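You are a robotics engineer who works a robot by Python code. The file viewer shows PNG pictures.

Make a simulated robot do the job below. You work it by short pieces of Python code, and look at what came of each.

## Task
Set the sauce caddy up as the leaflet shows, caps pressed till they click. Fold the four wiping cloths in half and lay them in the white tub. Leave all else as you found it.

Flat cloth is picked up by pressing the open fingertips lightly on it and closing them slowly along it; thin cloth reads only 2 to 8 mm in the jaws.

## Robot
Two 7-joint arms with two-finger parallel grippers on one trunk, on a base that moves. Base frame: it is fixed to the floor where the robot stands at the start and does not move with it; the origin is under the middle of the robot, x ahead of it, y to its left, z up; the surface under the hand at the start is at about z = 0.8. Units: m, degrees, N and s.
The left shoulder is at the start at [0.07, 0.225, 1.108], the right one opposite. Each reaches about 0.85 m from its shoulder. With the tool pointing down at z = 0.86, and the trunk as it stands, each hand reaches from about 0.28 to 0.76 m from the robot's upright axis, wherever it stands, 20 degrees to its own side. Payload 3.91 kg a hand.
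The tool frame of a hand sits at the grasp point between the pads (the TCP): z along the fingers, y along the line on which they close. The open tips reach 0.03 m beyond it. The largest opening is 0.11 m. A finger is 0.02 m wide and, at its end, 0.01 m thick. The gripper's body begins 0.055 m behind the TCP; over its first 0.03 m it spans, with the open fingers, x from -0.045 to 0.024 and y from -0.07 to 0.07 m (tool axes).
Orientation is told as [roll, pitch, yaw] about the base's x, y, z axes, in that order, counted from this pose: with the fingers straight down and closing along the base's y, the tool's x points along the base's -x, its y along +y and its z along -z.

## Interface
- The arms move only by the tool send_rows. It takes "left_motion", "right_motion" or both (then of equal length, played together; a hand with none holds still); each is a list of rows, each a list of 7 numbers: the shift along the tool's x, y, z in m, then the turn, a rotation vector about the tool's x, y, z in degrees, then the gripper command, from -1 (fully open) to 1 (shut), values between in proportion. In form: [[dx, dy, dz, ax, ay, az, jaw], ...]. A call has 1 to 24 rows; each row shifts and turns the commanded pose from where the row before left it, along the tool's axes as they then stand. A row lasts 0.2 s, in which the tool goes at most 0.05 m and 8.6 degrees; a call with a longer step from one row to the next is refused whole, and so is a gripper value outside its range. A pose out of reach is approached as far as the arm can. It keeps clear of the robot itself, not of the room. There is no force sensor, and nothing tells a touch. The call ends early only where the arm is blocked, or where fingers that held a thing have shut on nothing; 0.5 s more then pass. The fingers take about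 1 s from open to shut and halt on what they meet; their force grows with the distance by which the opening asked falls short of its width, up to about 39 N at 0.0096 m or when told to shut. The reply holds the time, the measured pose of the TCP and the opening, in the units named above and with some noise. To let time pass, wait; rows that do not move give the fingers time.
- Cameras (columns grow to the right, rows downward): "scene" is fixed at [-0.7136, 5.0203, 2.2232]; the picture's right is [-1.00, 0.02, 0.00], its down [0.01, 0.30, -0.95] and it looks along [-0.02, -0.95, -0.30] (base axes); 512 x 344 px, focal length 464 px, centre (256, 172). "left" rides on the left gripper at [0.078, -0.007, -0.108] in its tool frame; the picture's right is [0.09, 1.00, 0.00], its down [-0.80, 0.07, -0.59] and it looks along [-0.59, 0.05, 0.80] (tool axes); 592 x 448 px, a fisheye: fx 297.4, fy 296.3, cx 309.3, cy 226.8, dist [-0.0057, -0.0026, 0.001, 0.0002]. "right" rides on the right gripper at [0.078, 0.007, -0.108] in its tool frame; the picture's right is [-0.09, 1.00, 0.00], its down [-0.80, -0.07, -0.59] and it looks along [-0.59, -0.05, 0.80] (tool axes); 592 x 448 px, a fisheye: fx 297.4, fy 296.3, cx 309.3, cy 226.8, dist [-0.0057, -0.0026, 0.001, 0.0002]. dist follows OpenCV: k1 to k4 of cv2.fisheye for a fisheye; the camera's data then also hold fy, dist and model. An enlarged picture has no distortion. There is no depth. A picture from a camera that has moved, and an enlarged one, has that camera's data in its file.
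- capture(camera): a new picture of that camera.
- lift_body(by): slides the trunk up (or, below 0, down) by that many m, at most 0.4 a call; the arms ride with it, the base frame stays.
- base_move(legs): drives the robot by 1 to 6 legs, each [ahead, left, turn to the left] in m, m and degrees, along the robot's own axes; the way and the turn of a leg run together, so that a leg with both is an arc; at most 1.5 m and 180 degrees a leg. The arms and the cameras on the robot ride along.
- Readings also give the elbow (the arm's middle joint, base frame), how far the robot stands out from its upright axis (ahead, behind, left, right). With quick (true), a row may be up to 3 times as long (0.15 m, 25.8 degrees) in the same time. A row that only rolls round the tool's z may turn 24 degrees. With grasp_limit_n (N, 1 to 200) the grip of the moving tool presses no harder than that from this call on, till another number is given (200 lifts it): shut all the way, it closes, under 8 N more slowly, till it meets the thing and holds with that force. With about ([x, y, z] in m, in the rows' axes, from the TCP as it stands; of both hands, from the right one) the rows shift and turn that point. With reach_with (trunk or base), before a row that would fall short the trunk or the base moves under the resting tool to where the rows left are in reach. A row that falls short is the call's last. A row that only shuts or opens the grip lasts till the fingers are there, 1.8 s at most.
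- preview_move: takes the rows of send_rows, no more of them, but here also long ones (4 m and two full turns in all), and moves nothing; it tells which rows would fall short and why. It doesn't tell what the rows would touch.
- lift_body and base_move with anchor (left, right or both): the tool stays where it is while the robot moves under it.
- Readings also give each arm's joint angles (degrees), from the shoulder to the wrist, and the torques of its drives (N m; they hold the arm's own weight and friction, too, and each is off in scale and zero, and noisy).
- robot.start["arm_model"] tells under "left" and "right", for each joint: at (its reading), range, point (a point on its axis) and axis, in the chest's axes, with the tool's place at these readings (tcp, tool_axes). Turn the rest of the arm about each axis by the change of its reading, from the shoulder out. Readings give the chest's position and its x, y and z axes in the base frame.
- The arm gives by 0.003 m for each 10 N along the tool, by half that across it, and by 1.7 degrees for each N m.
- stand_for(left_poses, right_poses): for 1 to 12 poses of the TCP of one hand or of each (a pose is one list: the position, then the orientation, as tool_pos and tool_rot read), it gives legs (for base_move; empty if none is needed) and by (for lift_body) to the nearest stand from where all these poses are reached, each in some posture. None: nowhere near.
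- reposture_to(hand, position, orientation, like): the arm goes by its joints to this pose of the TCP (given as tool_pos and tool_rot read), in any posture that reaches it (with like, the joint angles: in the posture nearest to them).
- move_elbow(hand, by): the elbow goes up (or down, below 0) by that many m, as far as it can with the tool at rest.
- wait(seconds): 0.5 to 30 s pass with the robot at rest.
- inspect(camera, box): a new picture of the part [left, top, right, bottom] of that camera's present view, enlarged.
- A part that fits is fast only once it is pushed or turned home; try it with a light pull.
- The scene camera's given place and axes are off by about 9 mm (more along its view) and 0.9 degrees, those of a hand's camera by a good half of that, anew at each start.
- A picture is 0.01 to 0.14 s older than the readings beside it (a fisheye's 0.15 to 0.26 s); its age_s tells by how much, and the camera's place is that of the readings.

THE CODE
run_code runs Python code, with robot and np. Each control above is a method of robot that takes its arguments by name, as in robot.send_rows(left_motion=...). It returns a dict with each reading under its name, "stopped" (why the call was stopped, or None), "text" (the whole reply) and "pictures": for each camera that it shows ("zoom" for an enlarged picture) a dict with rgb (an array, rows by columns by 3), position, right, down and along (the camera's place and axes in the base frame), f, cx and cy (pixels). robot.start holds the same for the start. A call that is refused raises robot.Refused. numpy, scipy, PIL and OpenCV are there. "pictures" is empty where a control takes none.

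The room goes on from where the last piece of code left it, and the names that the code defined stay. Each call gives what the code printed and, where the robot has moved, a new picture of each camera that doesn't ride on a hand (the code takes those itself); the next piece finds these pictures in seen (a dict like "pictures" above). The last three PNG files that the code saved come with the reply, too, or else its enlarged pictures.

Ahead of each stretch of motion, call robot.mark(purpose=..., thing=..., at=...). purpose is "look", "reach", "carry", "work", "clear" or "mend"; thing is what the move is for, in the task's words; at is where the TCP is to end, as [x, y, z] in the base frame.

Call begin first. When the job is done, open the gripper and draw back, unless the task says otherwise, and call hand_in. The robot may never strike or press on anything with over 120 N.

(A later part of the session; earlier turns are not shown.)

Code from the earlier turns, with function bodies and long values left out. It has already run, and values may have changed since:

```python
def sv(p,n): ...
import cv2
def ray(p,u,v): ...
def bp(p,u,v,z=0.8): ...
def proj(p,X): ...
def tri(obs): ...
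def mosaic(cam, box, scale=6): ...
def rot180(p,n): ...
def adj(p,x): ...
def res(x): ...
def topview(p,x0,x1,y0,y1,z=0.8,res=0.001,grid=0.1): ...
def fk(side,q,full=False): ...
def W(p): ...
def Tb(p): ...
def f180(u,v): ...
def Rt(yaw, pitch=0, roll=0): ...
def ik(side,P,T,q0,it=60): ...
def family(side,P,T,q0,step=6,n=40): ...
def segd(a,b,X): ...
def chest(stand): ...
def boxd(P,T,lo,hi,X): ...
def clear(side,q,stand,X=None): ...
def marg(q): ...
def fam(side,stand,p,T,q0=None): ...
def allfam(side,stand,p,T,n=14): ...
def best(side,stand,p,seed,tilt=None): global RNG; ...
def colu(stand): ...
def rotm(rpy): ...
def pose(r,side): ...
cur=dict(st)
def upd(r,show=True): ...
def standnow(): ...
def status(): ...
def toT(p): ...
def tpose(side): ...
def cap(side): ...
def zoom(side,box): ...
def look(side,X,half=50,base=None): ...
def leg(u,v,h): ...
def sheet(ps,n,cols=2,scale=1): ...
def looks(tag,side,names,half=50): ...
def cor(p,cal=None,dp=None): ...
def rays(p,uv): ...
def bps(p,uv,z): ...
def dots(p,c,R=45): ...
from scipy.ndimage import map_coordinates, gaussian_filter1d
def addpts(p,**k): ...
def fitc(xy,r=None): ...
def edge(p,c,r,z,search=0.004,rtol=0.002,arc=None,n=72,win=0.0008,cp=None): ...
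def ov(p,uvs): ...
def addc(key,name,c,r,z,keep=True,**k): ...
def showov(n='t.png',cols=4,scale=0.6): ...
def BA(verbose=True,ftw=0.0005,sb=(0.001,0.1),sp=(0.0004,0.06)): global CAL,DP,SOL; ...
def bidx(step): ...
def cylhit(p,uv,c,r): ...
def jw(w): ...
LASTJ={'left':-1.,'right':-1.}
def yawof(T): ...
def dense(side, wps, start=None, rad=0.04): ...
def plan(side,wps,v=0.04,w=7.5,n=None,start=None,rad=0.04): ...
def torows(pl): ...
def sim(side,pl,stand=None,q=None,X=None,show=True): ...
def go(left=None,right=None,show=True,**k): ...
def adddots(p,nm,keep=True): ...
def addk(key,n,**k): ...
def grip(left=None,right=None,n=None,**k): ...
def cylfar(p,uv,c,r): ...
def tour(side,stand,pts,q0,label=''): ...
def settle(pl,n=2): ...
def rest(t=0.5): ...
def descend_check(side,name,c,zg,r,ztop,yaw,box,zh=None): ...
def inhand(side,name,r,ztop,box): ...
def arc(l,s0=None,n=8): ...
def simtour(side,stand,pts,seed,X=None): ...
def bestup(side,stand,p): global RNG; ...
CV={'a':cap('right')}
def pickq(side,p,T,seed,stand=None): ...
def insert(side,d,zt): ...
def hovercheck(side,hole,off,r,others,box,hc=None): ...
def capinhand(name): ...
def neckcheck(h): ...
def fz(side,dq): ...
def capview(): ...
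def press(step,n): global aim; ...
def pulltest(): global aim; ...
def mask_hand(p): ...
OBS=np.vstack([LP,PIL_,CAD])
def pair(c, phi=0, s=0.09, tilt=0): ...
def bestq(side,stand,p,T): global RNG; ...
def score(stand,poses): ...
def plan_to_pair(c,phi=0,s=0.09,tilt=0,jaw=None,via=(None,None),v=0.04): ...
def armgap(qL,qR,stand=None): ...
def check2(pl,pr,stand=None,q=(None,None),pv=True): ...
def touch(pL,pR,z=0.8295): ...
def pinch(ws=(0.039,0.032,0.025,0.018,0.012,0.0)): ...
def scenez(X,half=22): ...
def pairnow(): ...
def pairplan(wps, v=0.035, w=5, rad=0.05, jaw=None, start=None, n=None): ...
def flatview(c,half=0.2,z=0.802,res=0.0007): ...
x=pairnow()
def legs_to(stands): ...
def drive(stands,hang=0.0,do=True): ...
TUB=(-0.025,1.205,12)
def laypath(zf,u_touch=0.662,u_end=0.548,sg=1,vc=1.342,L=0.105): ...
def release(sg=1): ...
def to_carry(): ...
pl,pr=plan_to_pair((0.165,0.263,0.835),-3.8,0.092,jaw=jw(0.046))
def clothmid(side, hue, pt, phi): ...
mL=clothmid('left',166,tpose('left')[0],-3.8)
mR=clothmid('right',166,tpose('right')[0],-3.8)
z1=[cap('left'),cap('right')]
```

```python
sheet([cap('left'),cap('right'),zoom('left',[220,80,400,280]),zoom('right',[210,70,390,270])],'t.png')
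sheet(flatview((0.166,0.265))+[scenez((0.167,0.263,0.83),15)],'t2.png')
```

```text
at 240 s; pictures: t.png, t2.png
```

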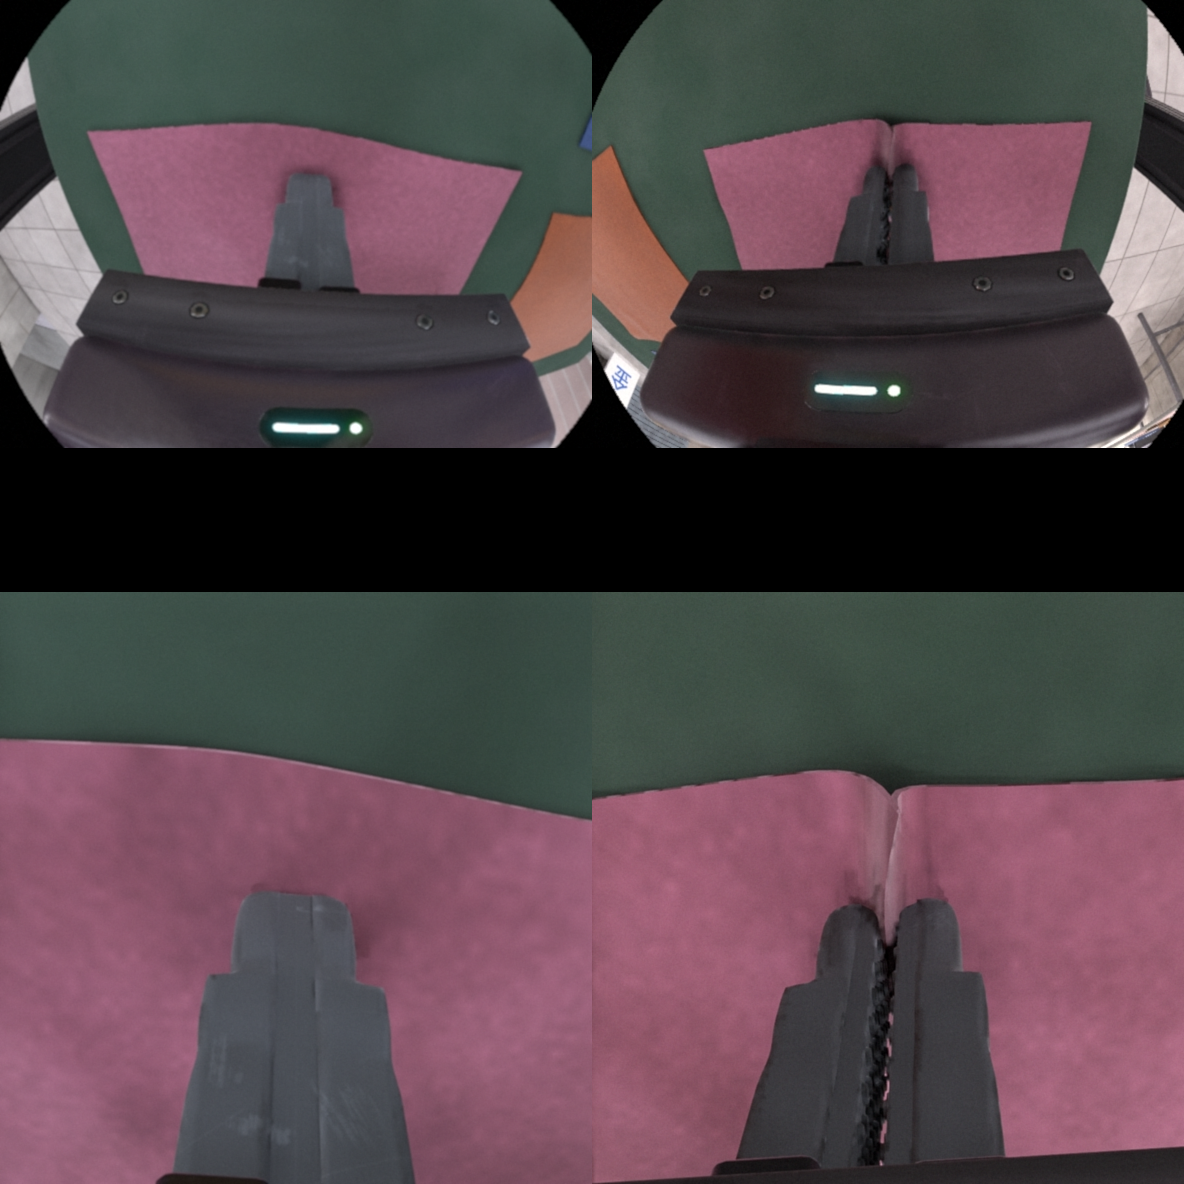

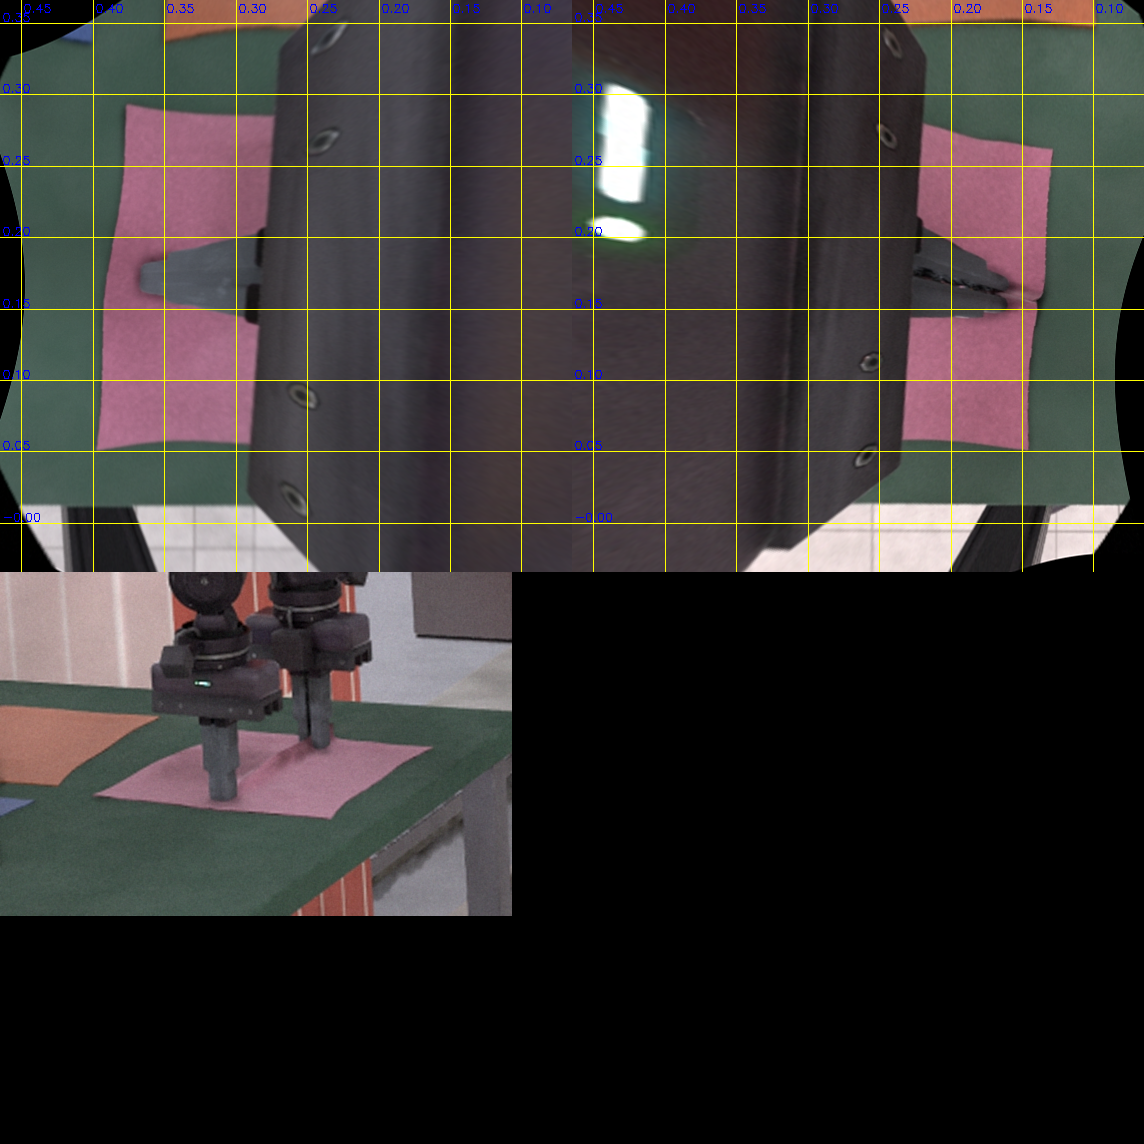

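```python
robot.mark(purpose='mend',thing='pink wiping cloth, left pinch again',at=W([0.171,0.349,0.83]).tolist())
P,T=tpose('left'); dv=T.T@np.array([-0.0005,-0.007,0])
upd(robot.send_rows(left_motion=[[0,0,-0.006,0,0,0,1],[0,0,-0.006,0,0,0,1],[dv[0],dv[1],0,0,0,0,jw(0.052)],[0,0,0,0,0,0,jw(0.052)]])); LASTJ['left']=jw(0.052)
m=clothmid('left',166,tpose('left')[0],-3.8); P,T=tpose('left'); tq=np.array(cur['left_joint torques'])
pt=m[0]+[0.0012,0]
go(left=plan('left',[((pt[0],pt[1],P[2]-0.003),None,None),((pt[0],pt[1],0.8297),None,None)],v=0.006,rad=0.002),show=False)
print(tpose('left')[0],fz('left',np.array(cur['left_joint torques'])-tq))
upd(robot.send_rows(left_motion=[[0,0,0,0,0,0,jw(w)] for w in(0.047,0.042,0.036)])); LASTJ['left']=jw(0.036)
sheet([cap('left'),zoom('left',[220,80,400,280])],'t.png')
```

```text
t=241.4 stand [-0.305  0.306 -3.9    1.327]
  left [0.172, 0.3501, 0.8416] [0.0, -0.2, -94.0] w 0.0516 q [85, 13, -127, 80, -51, 1, 69]
  right [0.1593, 0.1713, 0.8314] [0.1, 0.2, 86.3] w 0.0026 q [82, 17, -124, 80, -52, -2, 64]
left edges [-0.115   0.1153] mid 0.0001 to the side edge 0.038
[0.1734 0.3499 0.8315] [-1.4  0.9  6.9]
t=244.1 stand [-0.305  0.306 -3.9    1.327]
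  left [0.1736, 0.3493, 0.8315] [0.0, 0.0, -94.1] w 0.036 q [83, 12, -128, 78, -50, 1, 68]
  right [0.1593, 0.1713, 0.8314] [0.0, 0.1, 86.3] w 0.0026 q [82, 17, -124, 80, -52, -2, 64]
at 244 s; pictures: scene, t.png
```

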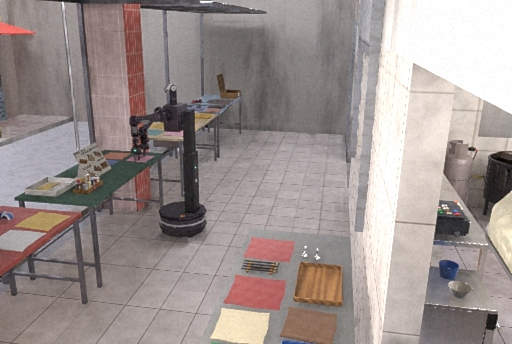

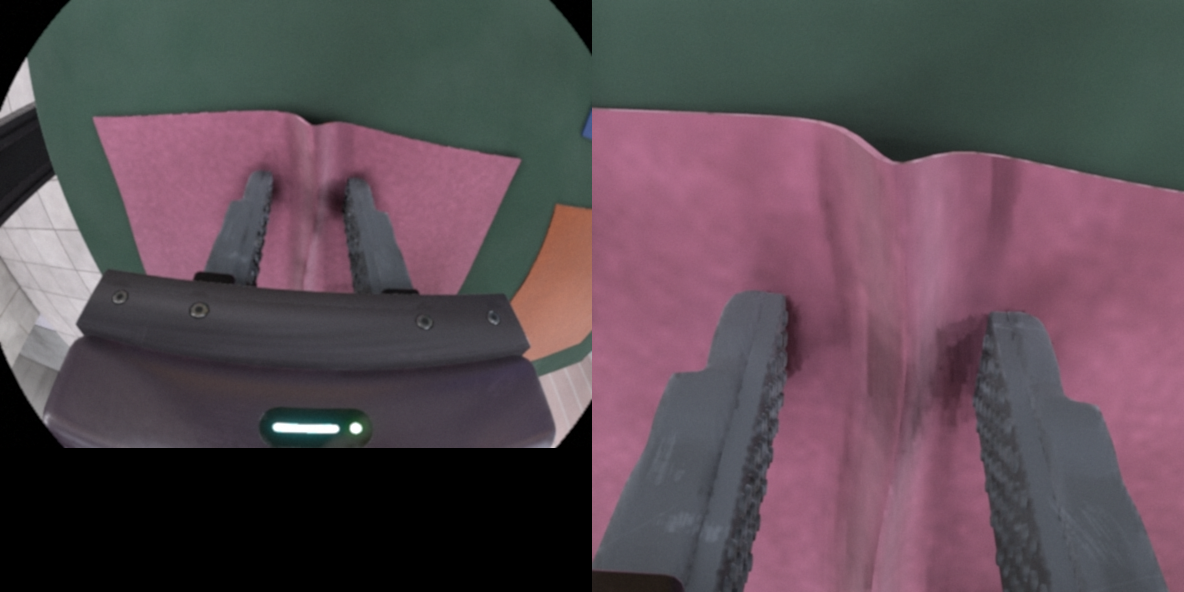

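```python
upd(robot.send_rows(left_motion=[[0,0,0,0,0,0,jw(w)] for w in(0.028,0.02,0.012,0.0)])); LASTJ['left']=1.0
z1=flatview((0.166,0.265))
assert min(cur['left_grip_width'],cur['right_grip_width'])>0.0012
robot.mark(purpose='work',thing='pink wiping cloth, folded by its middle line',at=W([0.166,0.26,1.09]).tolist())
x=pairnow(); print(x)
pl,pr=pairplan([(x[0],x[1],1.06,x[3],x[4]+0.001,0)],v=0.027); check2(pl,pr)
go(pl,pr,show=False); rest()
sheet(z1+[cap('left'),cap('right')],'t.png'); sv(scenez((0.167,0.263,1.0)),'t2.png')
```

```text
t=246.5 stand [-0.305  0.306 -3.9    1.327]
  left [0.1743, 0.3495, 0.8315] [0.4, 0.0, -93.8] w 0.0023 q [83, 12, -128, 78, -50, 0, 68]
  right [0.1593, 0.1713, 0.8314] [0.1, 0.2, 86.3] w 0.0026 q [82, 17, -124, 80, -52, -2, 64]
[ 0.1668  0.2603  0.8015 -4.8887  0.0895  0.152 ]
left rows 12 err 0.0000 clear 0.264@0 margins [58. 34. 19. 46. 12. 97. 99.] end [ 112.   22. -114.   98.  -72.   18.   73.]
right rows 12 err 0.0000 clear 0.271@11 margins [ 61.  39.  23.  45.   8. 100. 100.] end [ 109.   27. -110.   99.  -76.   15.   72.]
arm gap 0.068
every row is in reach
t=250.6 stand [-0.305  0.306 -3.9    1.327]
  left [0.1738, 0.3508, 1.088] [0.1, 0.0, -93.8] w 0.0023 q [113, 23, -114, 101, -72, 18, 76]
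  right [0.159, 0.1709, 1.0868] [0.0, 0.1, 86.3] w 0.0026 q [114, 27, -115, 103, -72, 17, 75]
at 251 s; pictures: scene, t.png, t2.png
```

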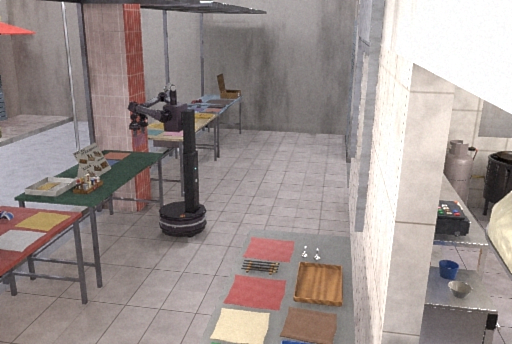

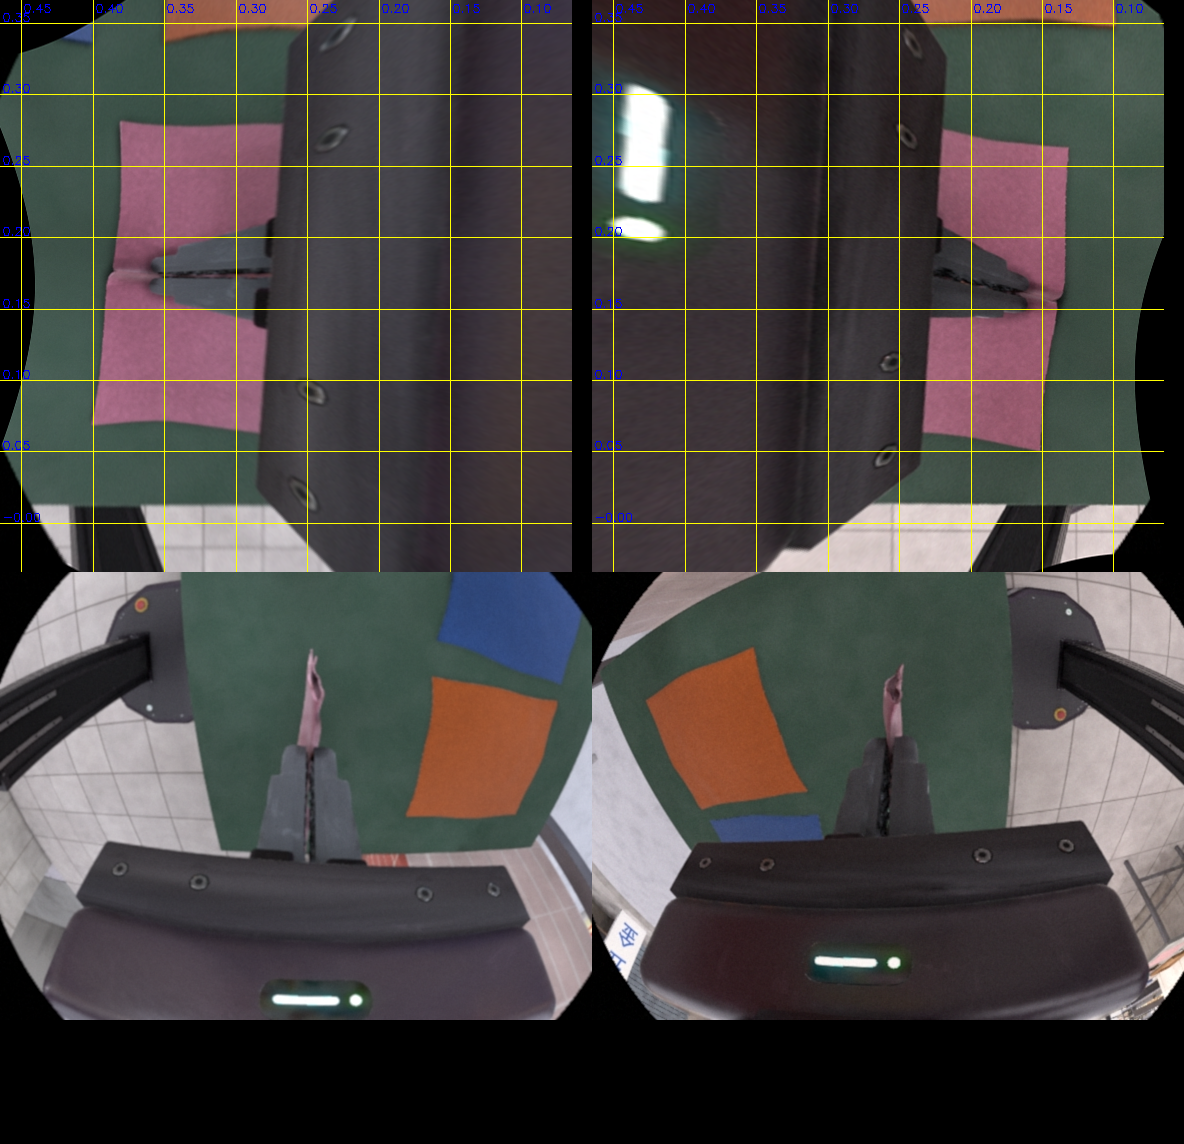

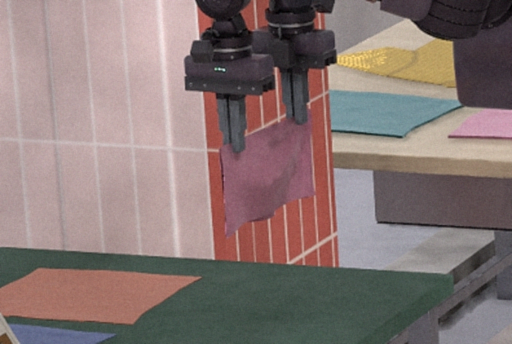

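```python
CV['p2l']=cap('left'); CV['p2r']=cap('right')
_pairplan0=pairplan
def pairplan(wps,**k):
    x=pairnow(); nom=pair(x[:3],x[3],x[4],x[5]); out=_pairplan0(wps,**k); res=[]
    for i,s in enumerate(('left','right')):
        C_=nom[i][1].T@tpose(s)[1]; res.append([(p,T@C_,j) for p,T,j in out[i]])
    return tuple(res)
robot.mark(purpose='carry',thing='folded pink cloth to the white tub',at=W([0.513,1.342,0.85]).tolist())
drive([(-0.26,1.205,12),TUB],hang=0.107)
sheet(flatview((0.55,1.34),z=0.807)+[cap('left'),cap('right')],'t.png'); print(pairnow())
sheet([topview(cor(CV['p2l']),0.3,0.68,0.04,0.68,z=0.802,res=0.0008,grid=0.05),topview(cor(CV['y2r']),0.3,0.68,0.04,0.68,z=0.802,res=0.0008,grid=0.05)],'t2.png',1)
```

```text
arms 0.093 cloth 0.035 column -0.063 base-legs 0.063 [[0.109, 0.897, 15.9], [0.23, -0.049, 0.0]]
t=258.2 stand [-0.02   1.203 11.1    1.327]
  left [0.4264, 1.3735, 1.0878] [-0.1, -0.1, -78.7] w 0.0023 q [113, 23, -114, 101, -72, 18, 76]
  right [0.4591, 1.1952, 1.0864] [0.0, 0.0, 101.5] w 0.0026 q [114, 27, -115, 103, -72, 17, 75]
[ 0.4427  1.2843  1.0571 10.4271  0.0906 -0.0492]
at 259 s; pictures: scene, t.png, t2.png
```

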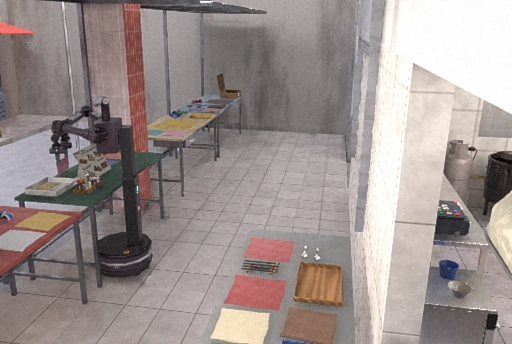

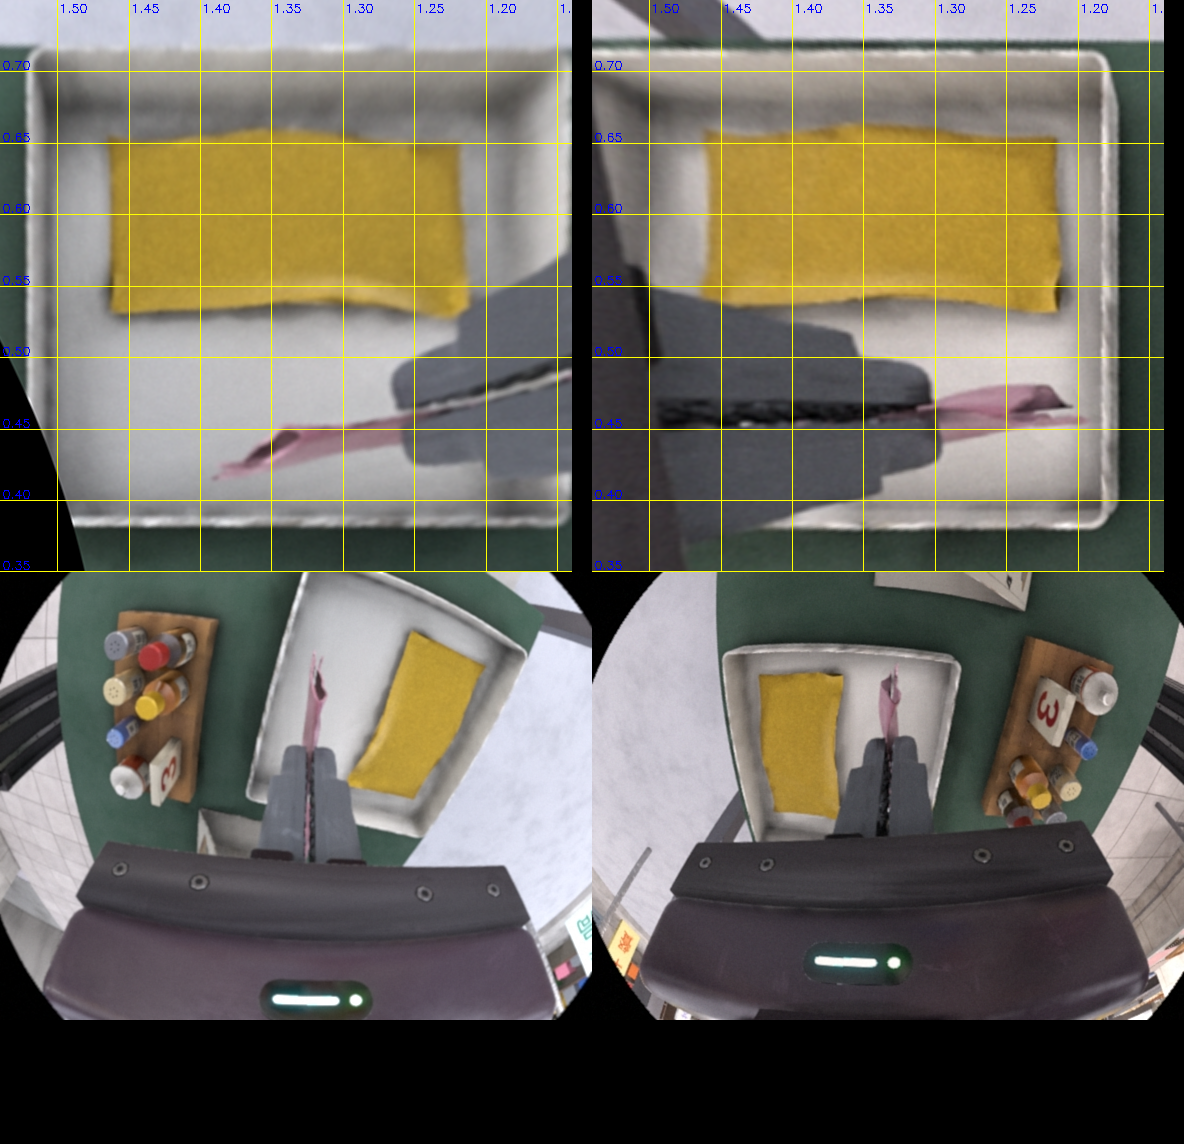

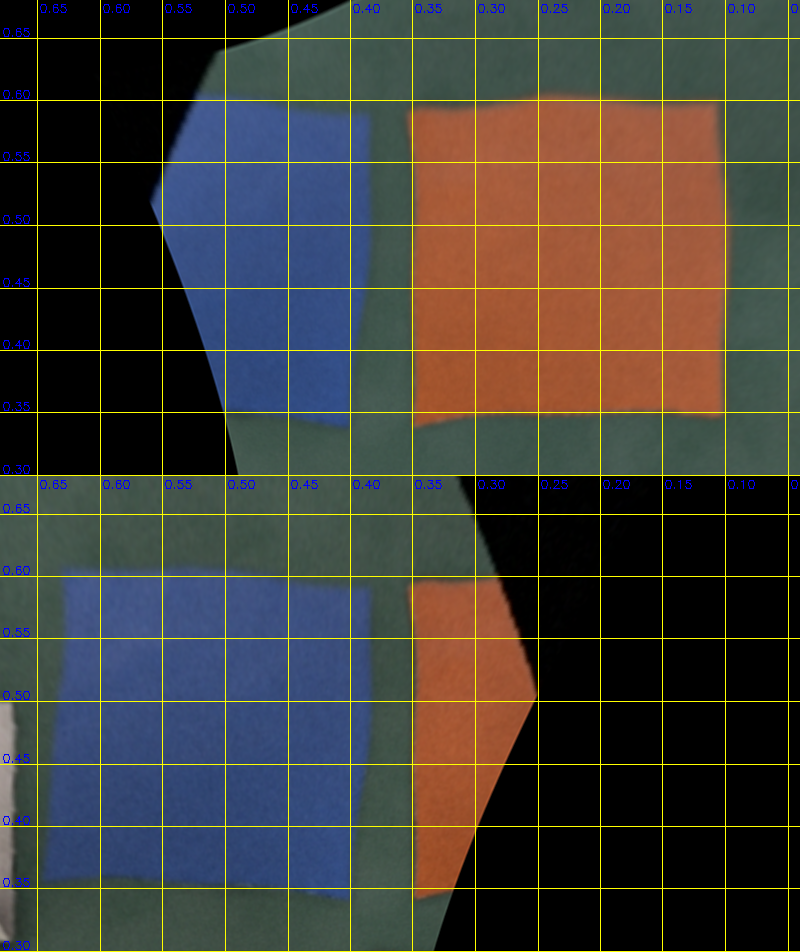

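```python
def lay(u_end,zf):
    x=pairnow(); s=x[4]; t=22; ut=u_end+0.114; d=-0.114; L=0.105; vc=1.341
    a=pairplan([(0.5*(x[0]+ut),vc,x[2]-0.03,0,s,t*0.6),(ut,vc,0.975,0,s,t),(ut,vc,zf+L+0.014,0,s,t)],v=0.03,rad=0.04)
    b=pairplan([(ut+0.54*d,vc,zf+0.068,0,s,t),(ut+0.88*d,vc,zf+0.031,0,s,t),(u_end,vc,zf+0.011,0,s,t)],v=0.017,rad=0.03,start=(ut,vc,zf+L+0.014,0,s,t))
    q=check2(*a); check2(*b,q=q,pv=False)
    go(*a,show=False); z1=scenez((0.6,1.34,0.88))
    go(*b,show=False); rest(); print(pairnow(),[round(clear(k,cur[k+'_joint angles'],standnow(),OBS),3) for k in('left','right')])
    sheet([cap('left'),cap('right'),z1,scenez((0.58,1.34,0.85),16)],'t.png'); sheet(flatview((0.55,1.34),z=zf),'t2.png')
lay(0.523,0.81)
```

```text
left rows 12 err 0.0000 clear 0.163@0 margins [58. 33. 20. 45. 13. 97. 97.] end [  92.   10. -127.   57.  -43.    7.   45.]
right rows 12 err 0.0000 clear 0.087@0 margins [57. 28. 20. 43. 13. 97. 91.] end [  94.    5. -127.   62.  -52.   -1.   72.]
arm gap 0.069
every row is in reach
left rows 12 err 0.0000 clear 0.122@12 margins [ 78.  33.  16.  55.  41. 102. 123.] end [  85.   21. -131.   78.  -32.  -13.   49.]
right rows 12 err 0.0000 clear 0.065@11 margins [76. 28. 17. 60. 32. 97. 89.] end [  84.    6. -130.   76.  -47.  -18.   83.]
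arm gap 0.076
t=266.9 stand [-0.02   1.202 11.1    1.326]
  left [0.5112, 1.4324, 0.8497] [21.9, -0.4, -89.3] w 0.002 q [82, 24, -124, 79, -36, -17, 44]
  right [0.5112, 1.251, 0.8492] [-22.1, 0.5, 91.0] w 0.0023 q [83, 9, -126, 78, -49, -22, 82]
[ 0.5225  1.3417  0.8216  0.034   0.0907 22.0041] [np.float64(0.118), np.float64(0.057)]
at 267 s; pictures: scene, t.png, t2.png
```

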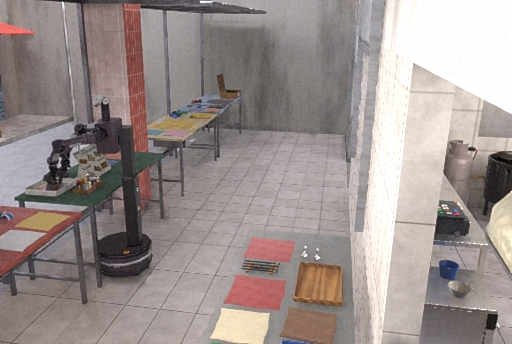

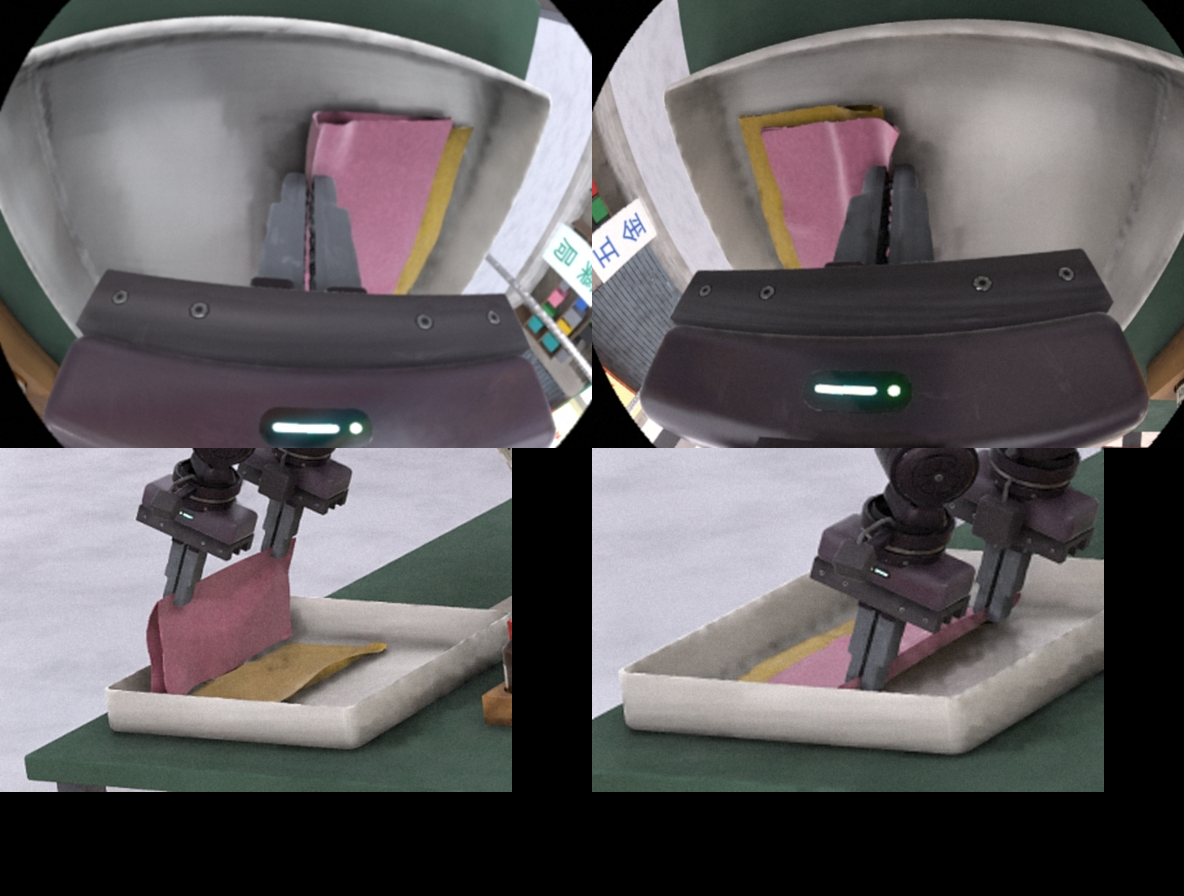

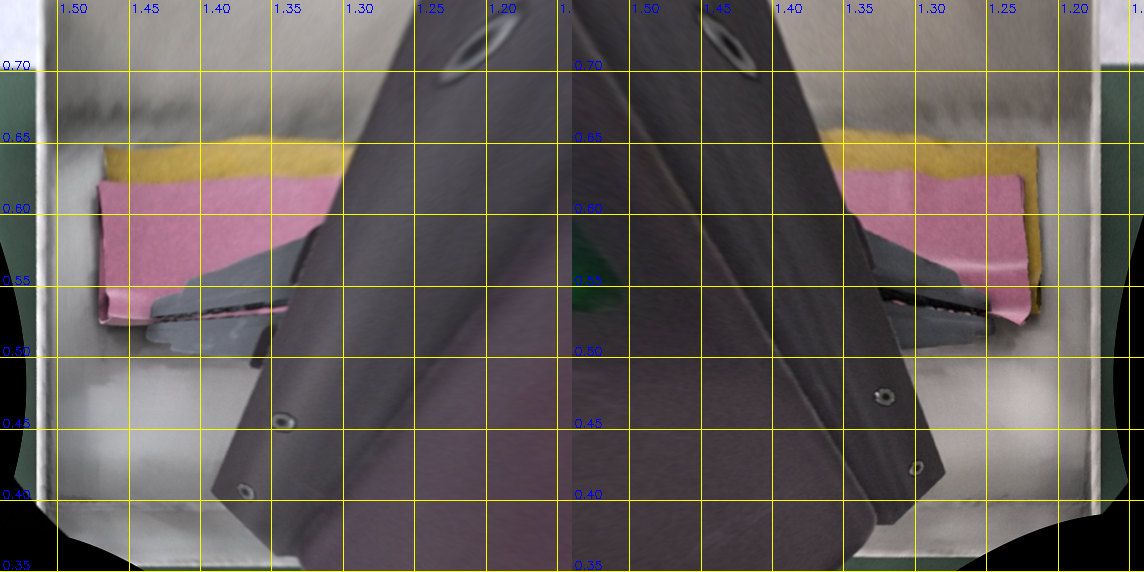

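```python
def release(sweep=0.028):
    rows=[[0,0,0,0,0,0,jw(0.022)]]
    upd(robot.send_rows(left_motion=rows,right_motion=rows),False); LASTJ['left']=LASTJ['right']=jw(0.022)
    x=pairnow(); z1=[cap('left'),cap('right')]
    pl,pr=pairplan([(x[0]-sweep,x[1],x[2]+0.006,x[3],x[4],x[5]),(x[0]-sweep-0.004,x[1]+0.012,x[2]+0.08,x[3],x[4],x[5]*0.5)],v=0.017,rad=0.015)
    check2(pl,pr); go(pl,pr,show=False); rest(); return z1
robot.mark(purpose='clear',thing='folded pink cloth',at=W([0.49,1.35,0.93]).tolist())
z1=release()
sheet(z1+[cap('left'),cap('right')],'t.png'); sheet(flatview((0.55,1.34),z=0.81)+[scenez((0.6,1.34,0.83),15)],'t2.png')
```

```text
left rows 8 err 0.0000 clear 0.100@3 margins [ 78.  47.  23.  58.  30.  97. 124.] end [  92.   28. -120.   86.  -54.   -4.   48.]
right rows 8 err 0.0000 clear 0.051@3 margins [79. 30. 21. 61. 22. 92. 87.] end [  91.   10. -118.   83.  -62.   -7.   83.]
arm gap 0.081
every row is in reach
t=270.7 stand [-0.02   1.202 11.1    1.326]
  left [0.4849, 1.4437, 0.931] [11.0, -0.5, -89.3] w 0.022 q [93, 28, -120, 88, -54, -5, 49]
  right [0.4852, 1.2628, 0.9309] [-11.0, 0.5, 91.2] w 0.0223 q [92, 12, -118, 86, -62, -8, 84]
at 271 s; pictures: scene, t.png, t2.png
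```

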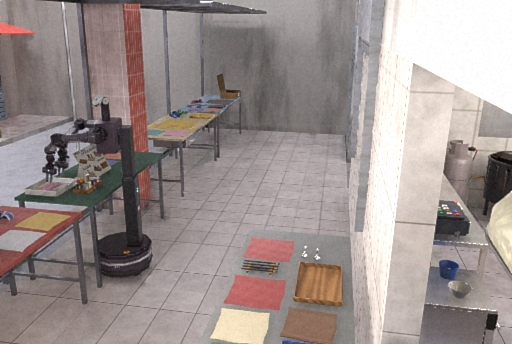

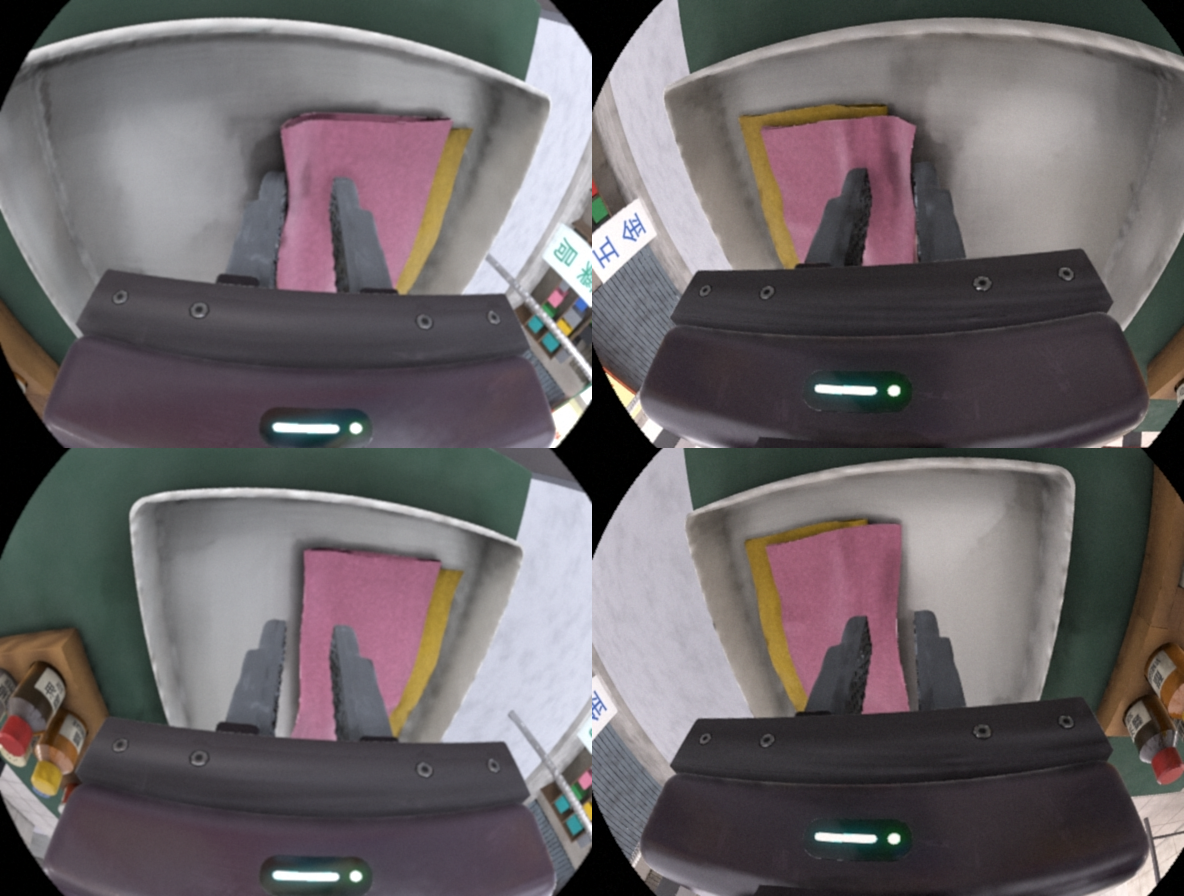

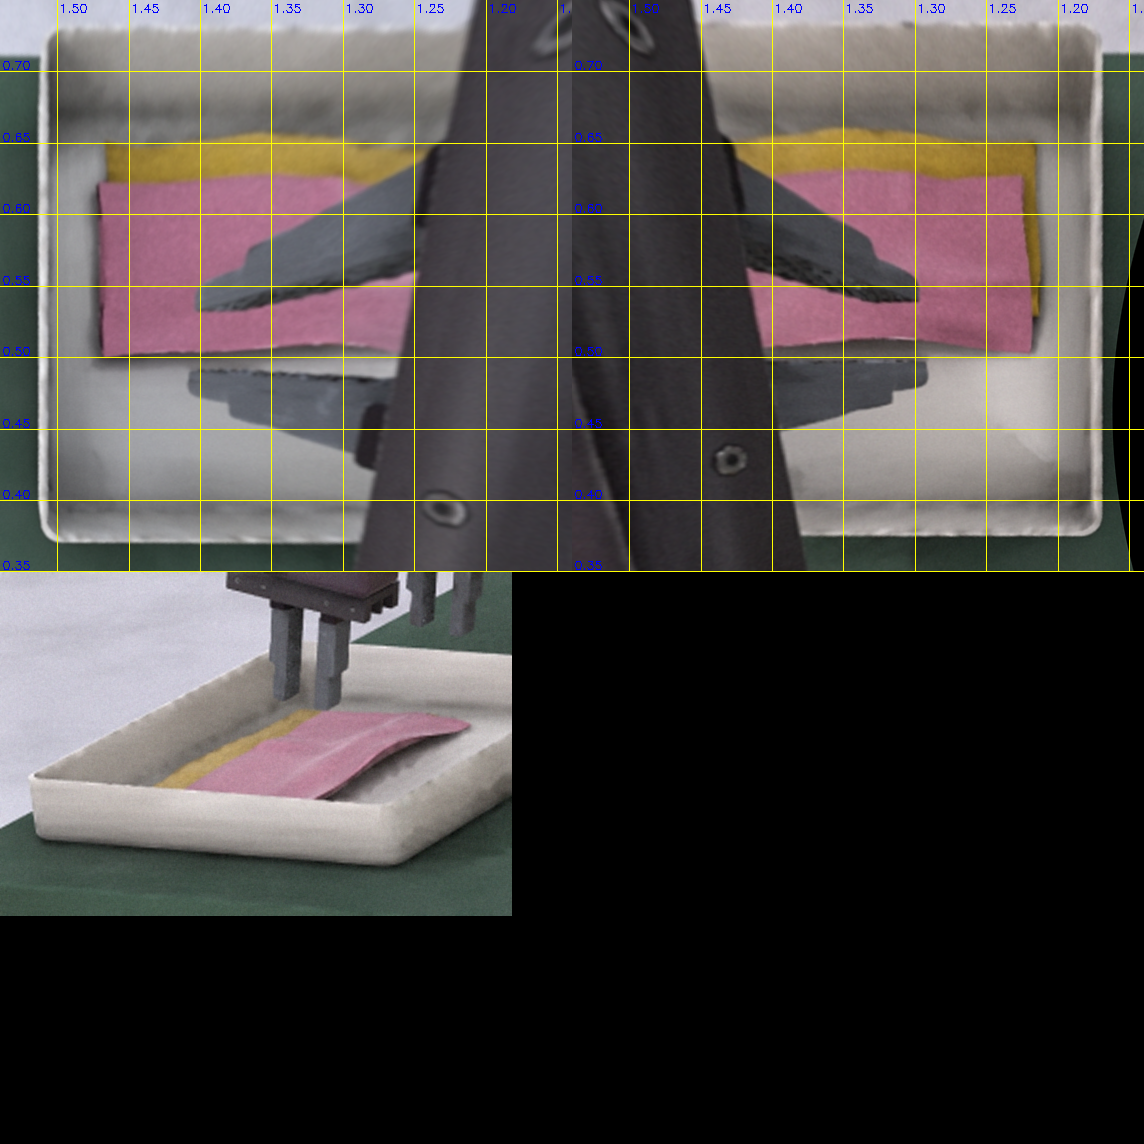

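```python
robot.mark(purpose='reach',thing='orange wiping cloth',at=W([0.472,0.225,0.83]).tolist())
to_carry()
ORG=(-0.03,0.385,-15)
drive([(-0.22,1.17,10),(-0.2,0.62,-10),ORG])
pl,pr=plan_to_pair((0.472,0.225,0.835),-1,0.09,jaw=jw(0.05)); check2(pl,pr)
sheet(flatview((0.47,0.3),0.25,res=0.00085)+[cap('left'),cap('right')],'t.png'); CV['ol']=cap('left'); CV['or']=cap('right')
```

```text
left rows 7 err 0.0000 clear 0.135@0 margins [ 65.  50.  27.  43.   8. 104.  99.] end [ 105.   27. -108.  101.  -76.   11.   73.]
right rows 7 err 0.0000 clear 0.054@1 margins [ 63.  33.  29.  43.   9. 102.  89.] end [ 107.   26. -110.  101.  -75.   13.   74.]
arm gap 0.069
every row is in reach
arms 0.087 cloth 9.000 column -0.059 base-legs 0.059 [[-0.203, 0.005, -1.1], [0.02, -0.553, -20.0], [0.217, -0.193, -5.0]]
t=279.5 stand [ -0.02    0.377 -15.      1.327]
  left [0.4474, 0.341, 1.0693] [-0.2, 0.4, -105.1] w 0.0458 q [111, 24, -114, 103, -71, 15, 76]
  right [0.399, 0.1673, 1.0687] [0.0, -0.5, 74.7] w 0.0455 q [110, 27, -114, 104, -71, 14, 76]
left rows 7 err 0.0000 clear 0.193@7 margins [ 60.  34.  23.  43.  13. 100.  93.] end [  85.   11. -124.   74.  -55.    4.   79.]
right rows 7 err 0.0000 clear 0.099@4 margins [ 60.  33.  18.  42.  13. 101.  97.] end [  86.   10. -129.   65.  -52.   12.   47.]
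arm gap 0.068
every row is in reach
at 279 s; pictures: scene, t.png
```

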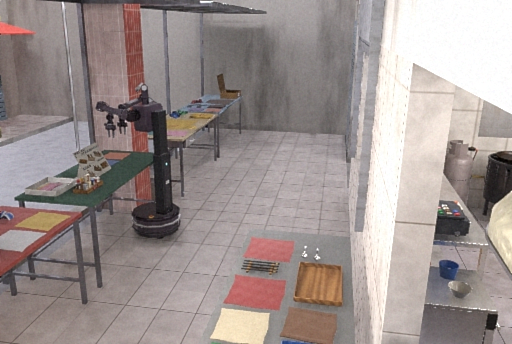

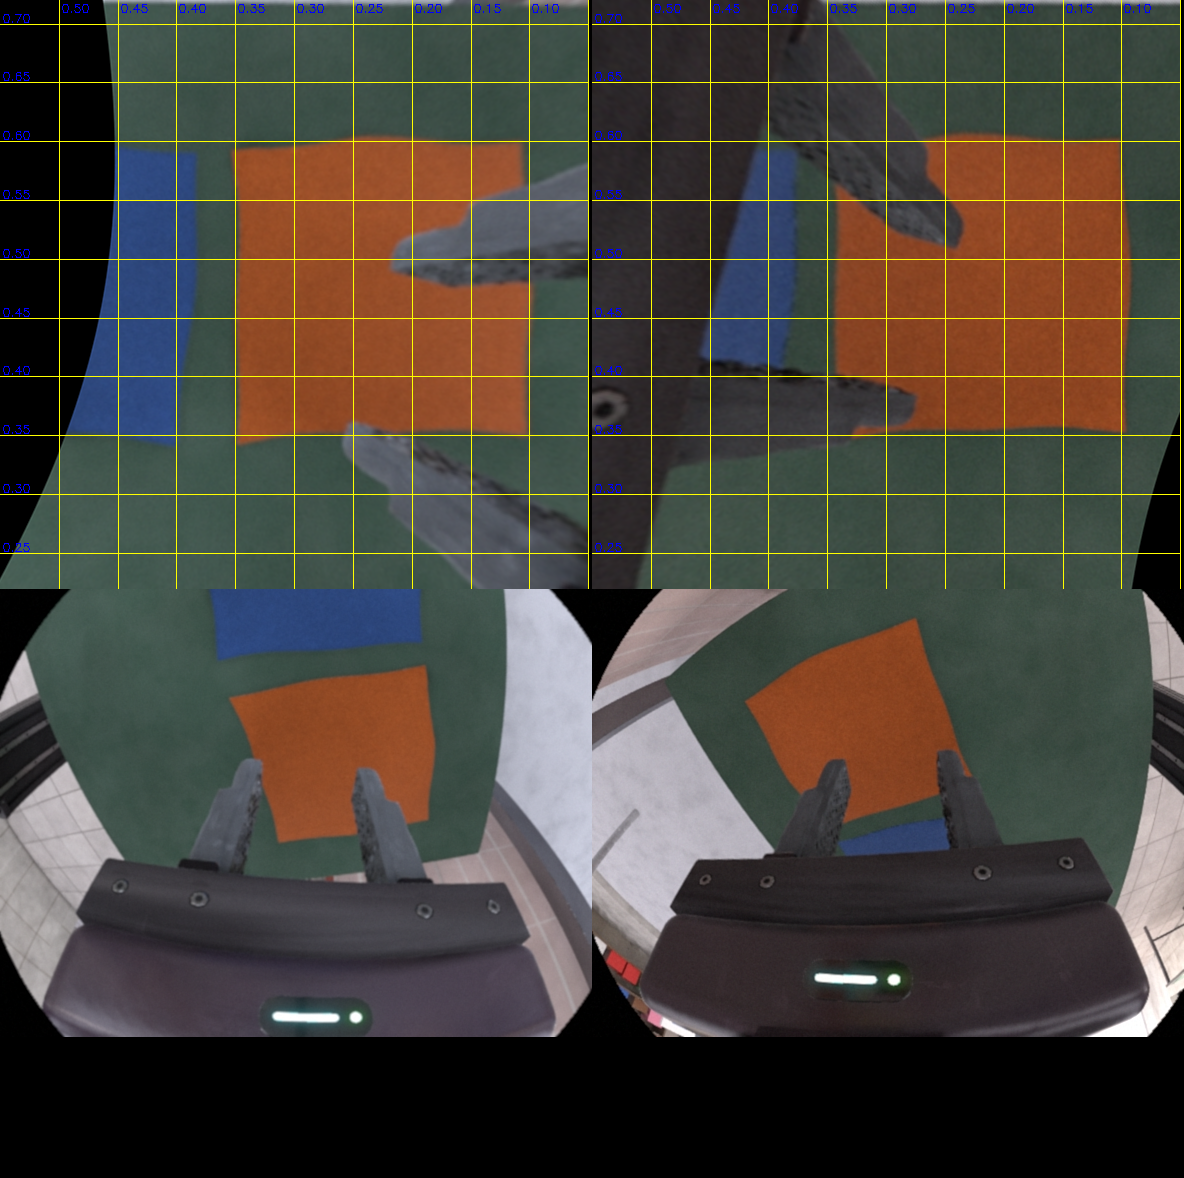

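```python
pl,pr=plan_to_pair((0.474,0.223,0.835),1.2,0.089,jaw=jw(0.051)); check2(pl,pr)
go(pl,pr,show=False); rest()
mL=clothmid('left',9,tpose('left')[0],1.2); mR=clothmid('right',9,tpose('right')[0],1.2)
sheet(flatview((0.474,0.223)),'t.png')
```

```text
left rows 8 err 0.0000 clear 0.192@8 margins [ 60.  34.  24.  43.  13. 100.  90.] end [  84.   11. -123.   74.  -55.    4.   82.]
right rows 8 err 0.0000 clear 0.100@4 margins [ 60.  32.  17.  42.  13. 101.  97.] end [  86.    9. -130.   64.  -51.   14.   44.]
arm gap 0.065
every row is in reach
t=282.6 stand [ -0.02    0.377 -15.      1.326]
  left [0.4715, 0.3128, 0.8655] [-0.1, 0.1, -88.8] w 0.0519 q [85, 12, -122, 75, -57, 3, 82]
  right [0.4758, 0.1349, 0.8657] [0.0, 0.2, 91.4] w 0.0516 q [86, 12, -126, 66, -54, 10, 42]
left edges [-0.1222  0.123 ] mid 0.0004 to the side edge 0.037
right edges [-0.1197  0.1258] mid 0.003 to the side edge 0.041
at 283 s; pictures: scene, t.png
```

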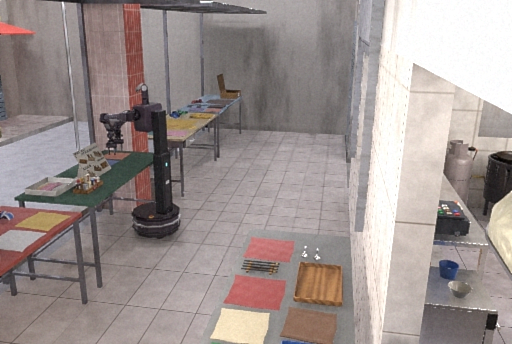

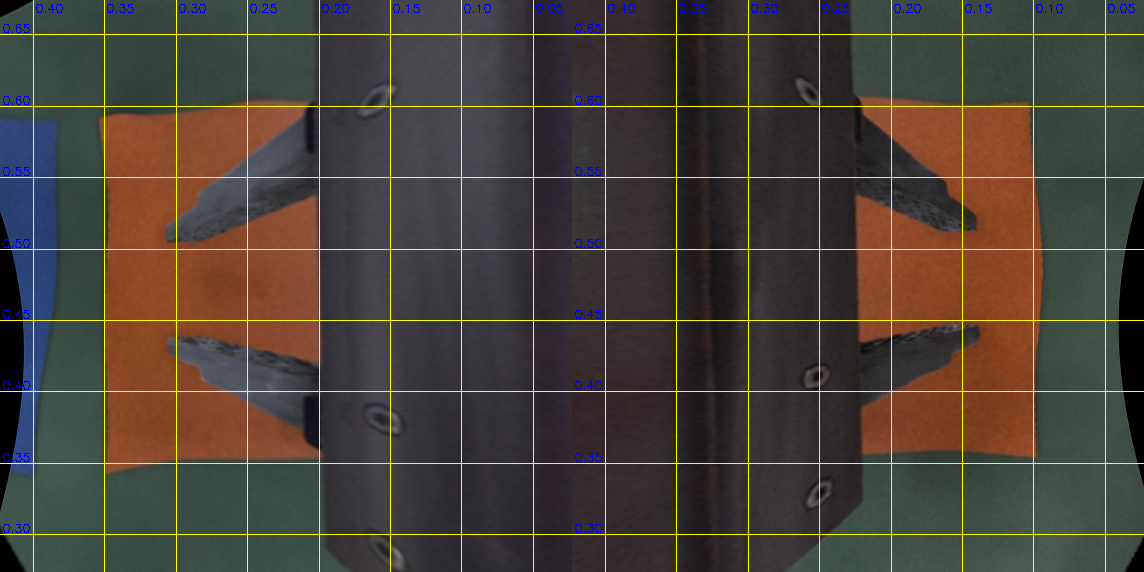

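```python
robot.mark(purpose='work',thing='orange wiping cloth, folded by its middle line',at=W([0.475,0.223,0.83]).tolist())
touch(mL[0]+[0.0012,0],mR[0]+[0,-0.002],z=0.8297)
pinch((0.047,0.042,0.035,0.024,0.012,0.0))
z1=flatview((0.474,0.223)); sheet(z1+[cap('left'),cap('right')],'t.png')
assert min(cur['left_grip_width'],cur['right_grip_width'])>0.0012
x=pairnow(); print(x); u,v,h,_=standnow(); c=np.array([u,v])+0.461*np.array([np.cos(np.radians(h)),np.sin(np.radians(h))])
pl,pr=pairplan([(x[0],x[1],0.94,x[3],x[4]+0.0005,0),(c[0],c[1],1.06,h,x[4]+0.001,0)],v=0.028); check2(pl,pr)
go(pl,pr,show=False); rest()
sheet(z1+[cap('left'),cap('right')],'t.png'); sv(scenez((c[0],c[1],1.0)),'t2.png')
```

```text
left [0.4734 0.3132 0.8315] short 0.0018 F [-0.5 -0.9  5.6]
right [0.479  0.1333 0.8315] short 0.0018 F [0.7 0.5 4.7]
t=292.4 stand [ -0.02    0.377 -15.      1.329]
  left [0.474, 0.313, 0.8315] [0.1, 0.1, -88.8] w 0.0026 q [80, 9, -125, 69, -53, 3, 80]
  right [0.4791, 0.1333, 0.8315] [0.1, 0.0, 91.2] w 0.0026 q [80, 8, -128, 57, -51, 11, 40]
[0.4765 0.2232 0.8015 1.6154 0.0899 0.0004]
left rows 13 err 0.0000 clear 0.181@0 margins [58. 32. 22. 42. 11. 99. 88.] end [ 112.   26. -113.  102.  -73.   16.   74.]
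right rows 13 err 0.0000 clear 0.100@7 margins [ 62.  30.  19.  43.   7. 100.  98.] end [ 108.   26. -109.  101.  -77.   15.   74.]
arm gap 0.066
every row is in reach
t=296.1 stand [ -0.02    0.377 -15.      1.327]
  left [0.4479, 0.3468, 1.0888] [0.0, -0.2, -105.6] w 0.0026 q [115, 25, -116, 104, -70, 18, 76]
  right [0.4002, 0.1708, 1.0879] [-0.2, -0.1, 74.5] w 0.0026 q [114, 26, -114, 104, -71, 17, 77]
at 296 s; pictures: scene, t.png, t2.png
```

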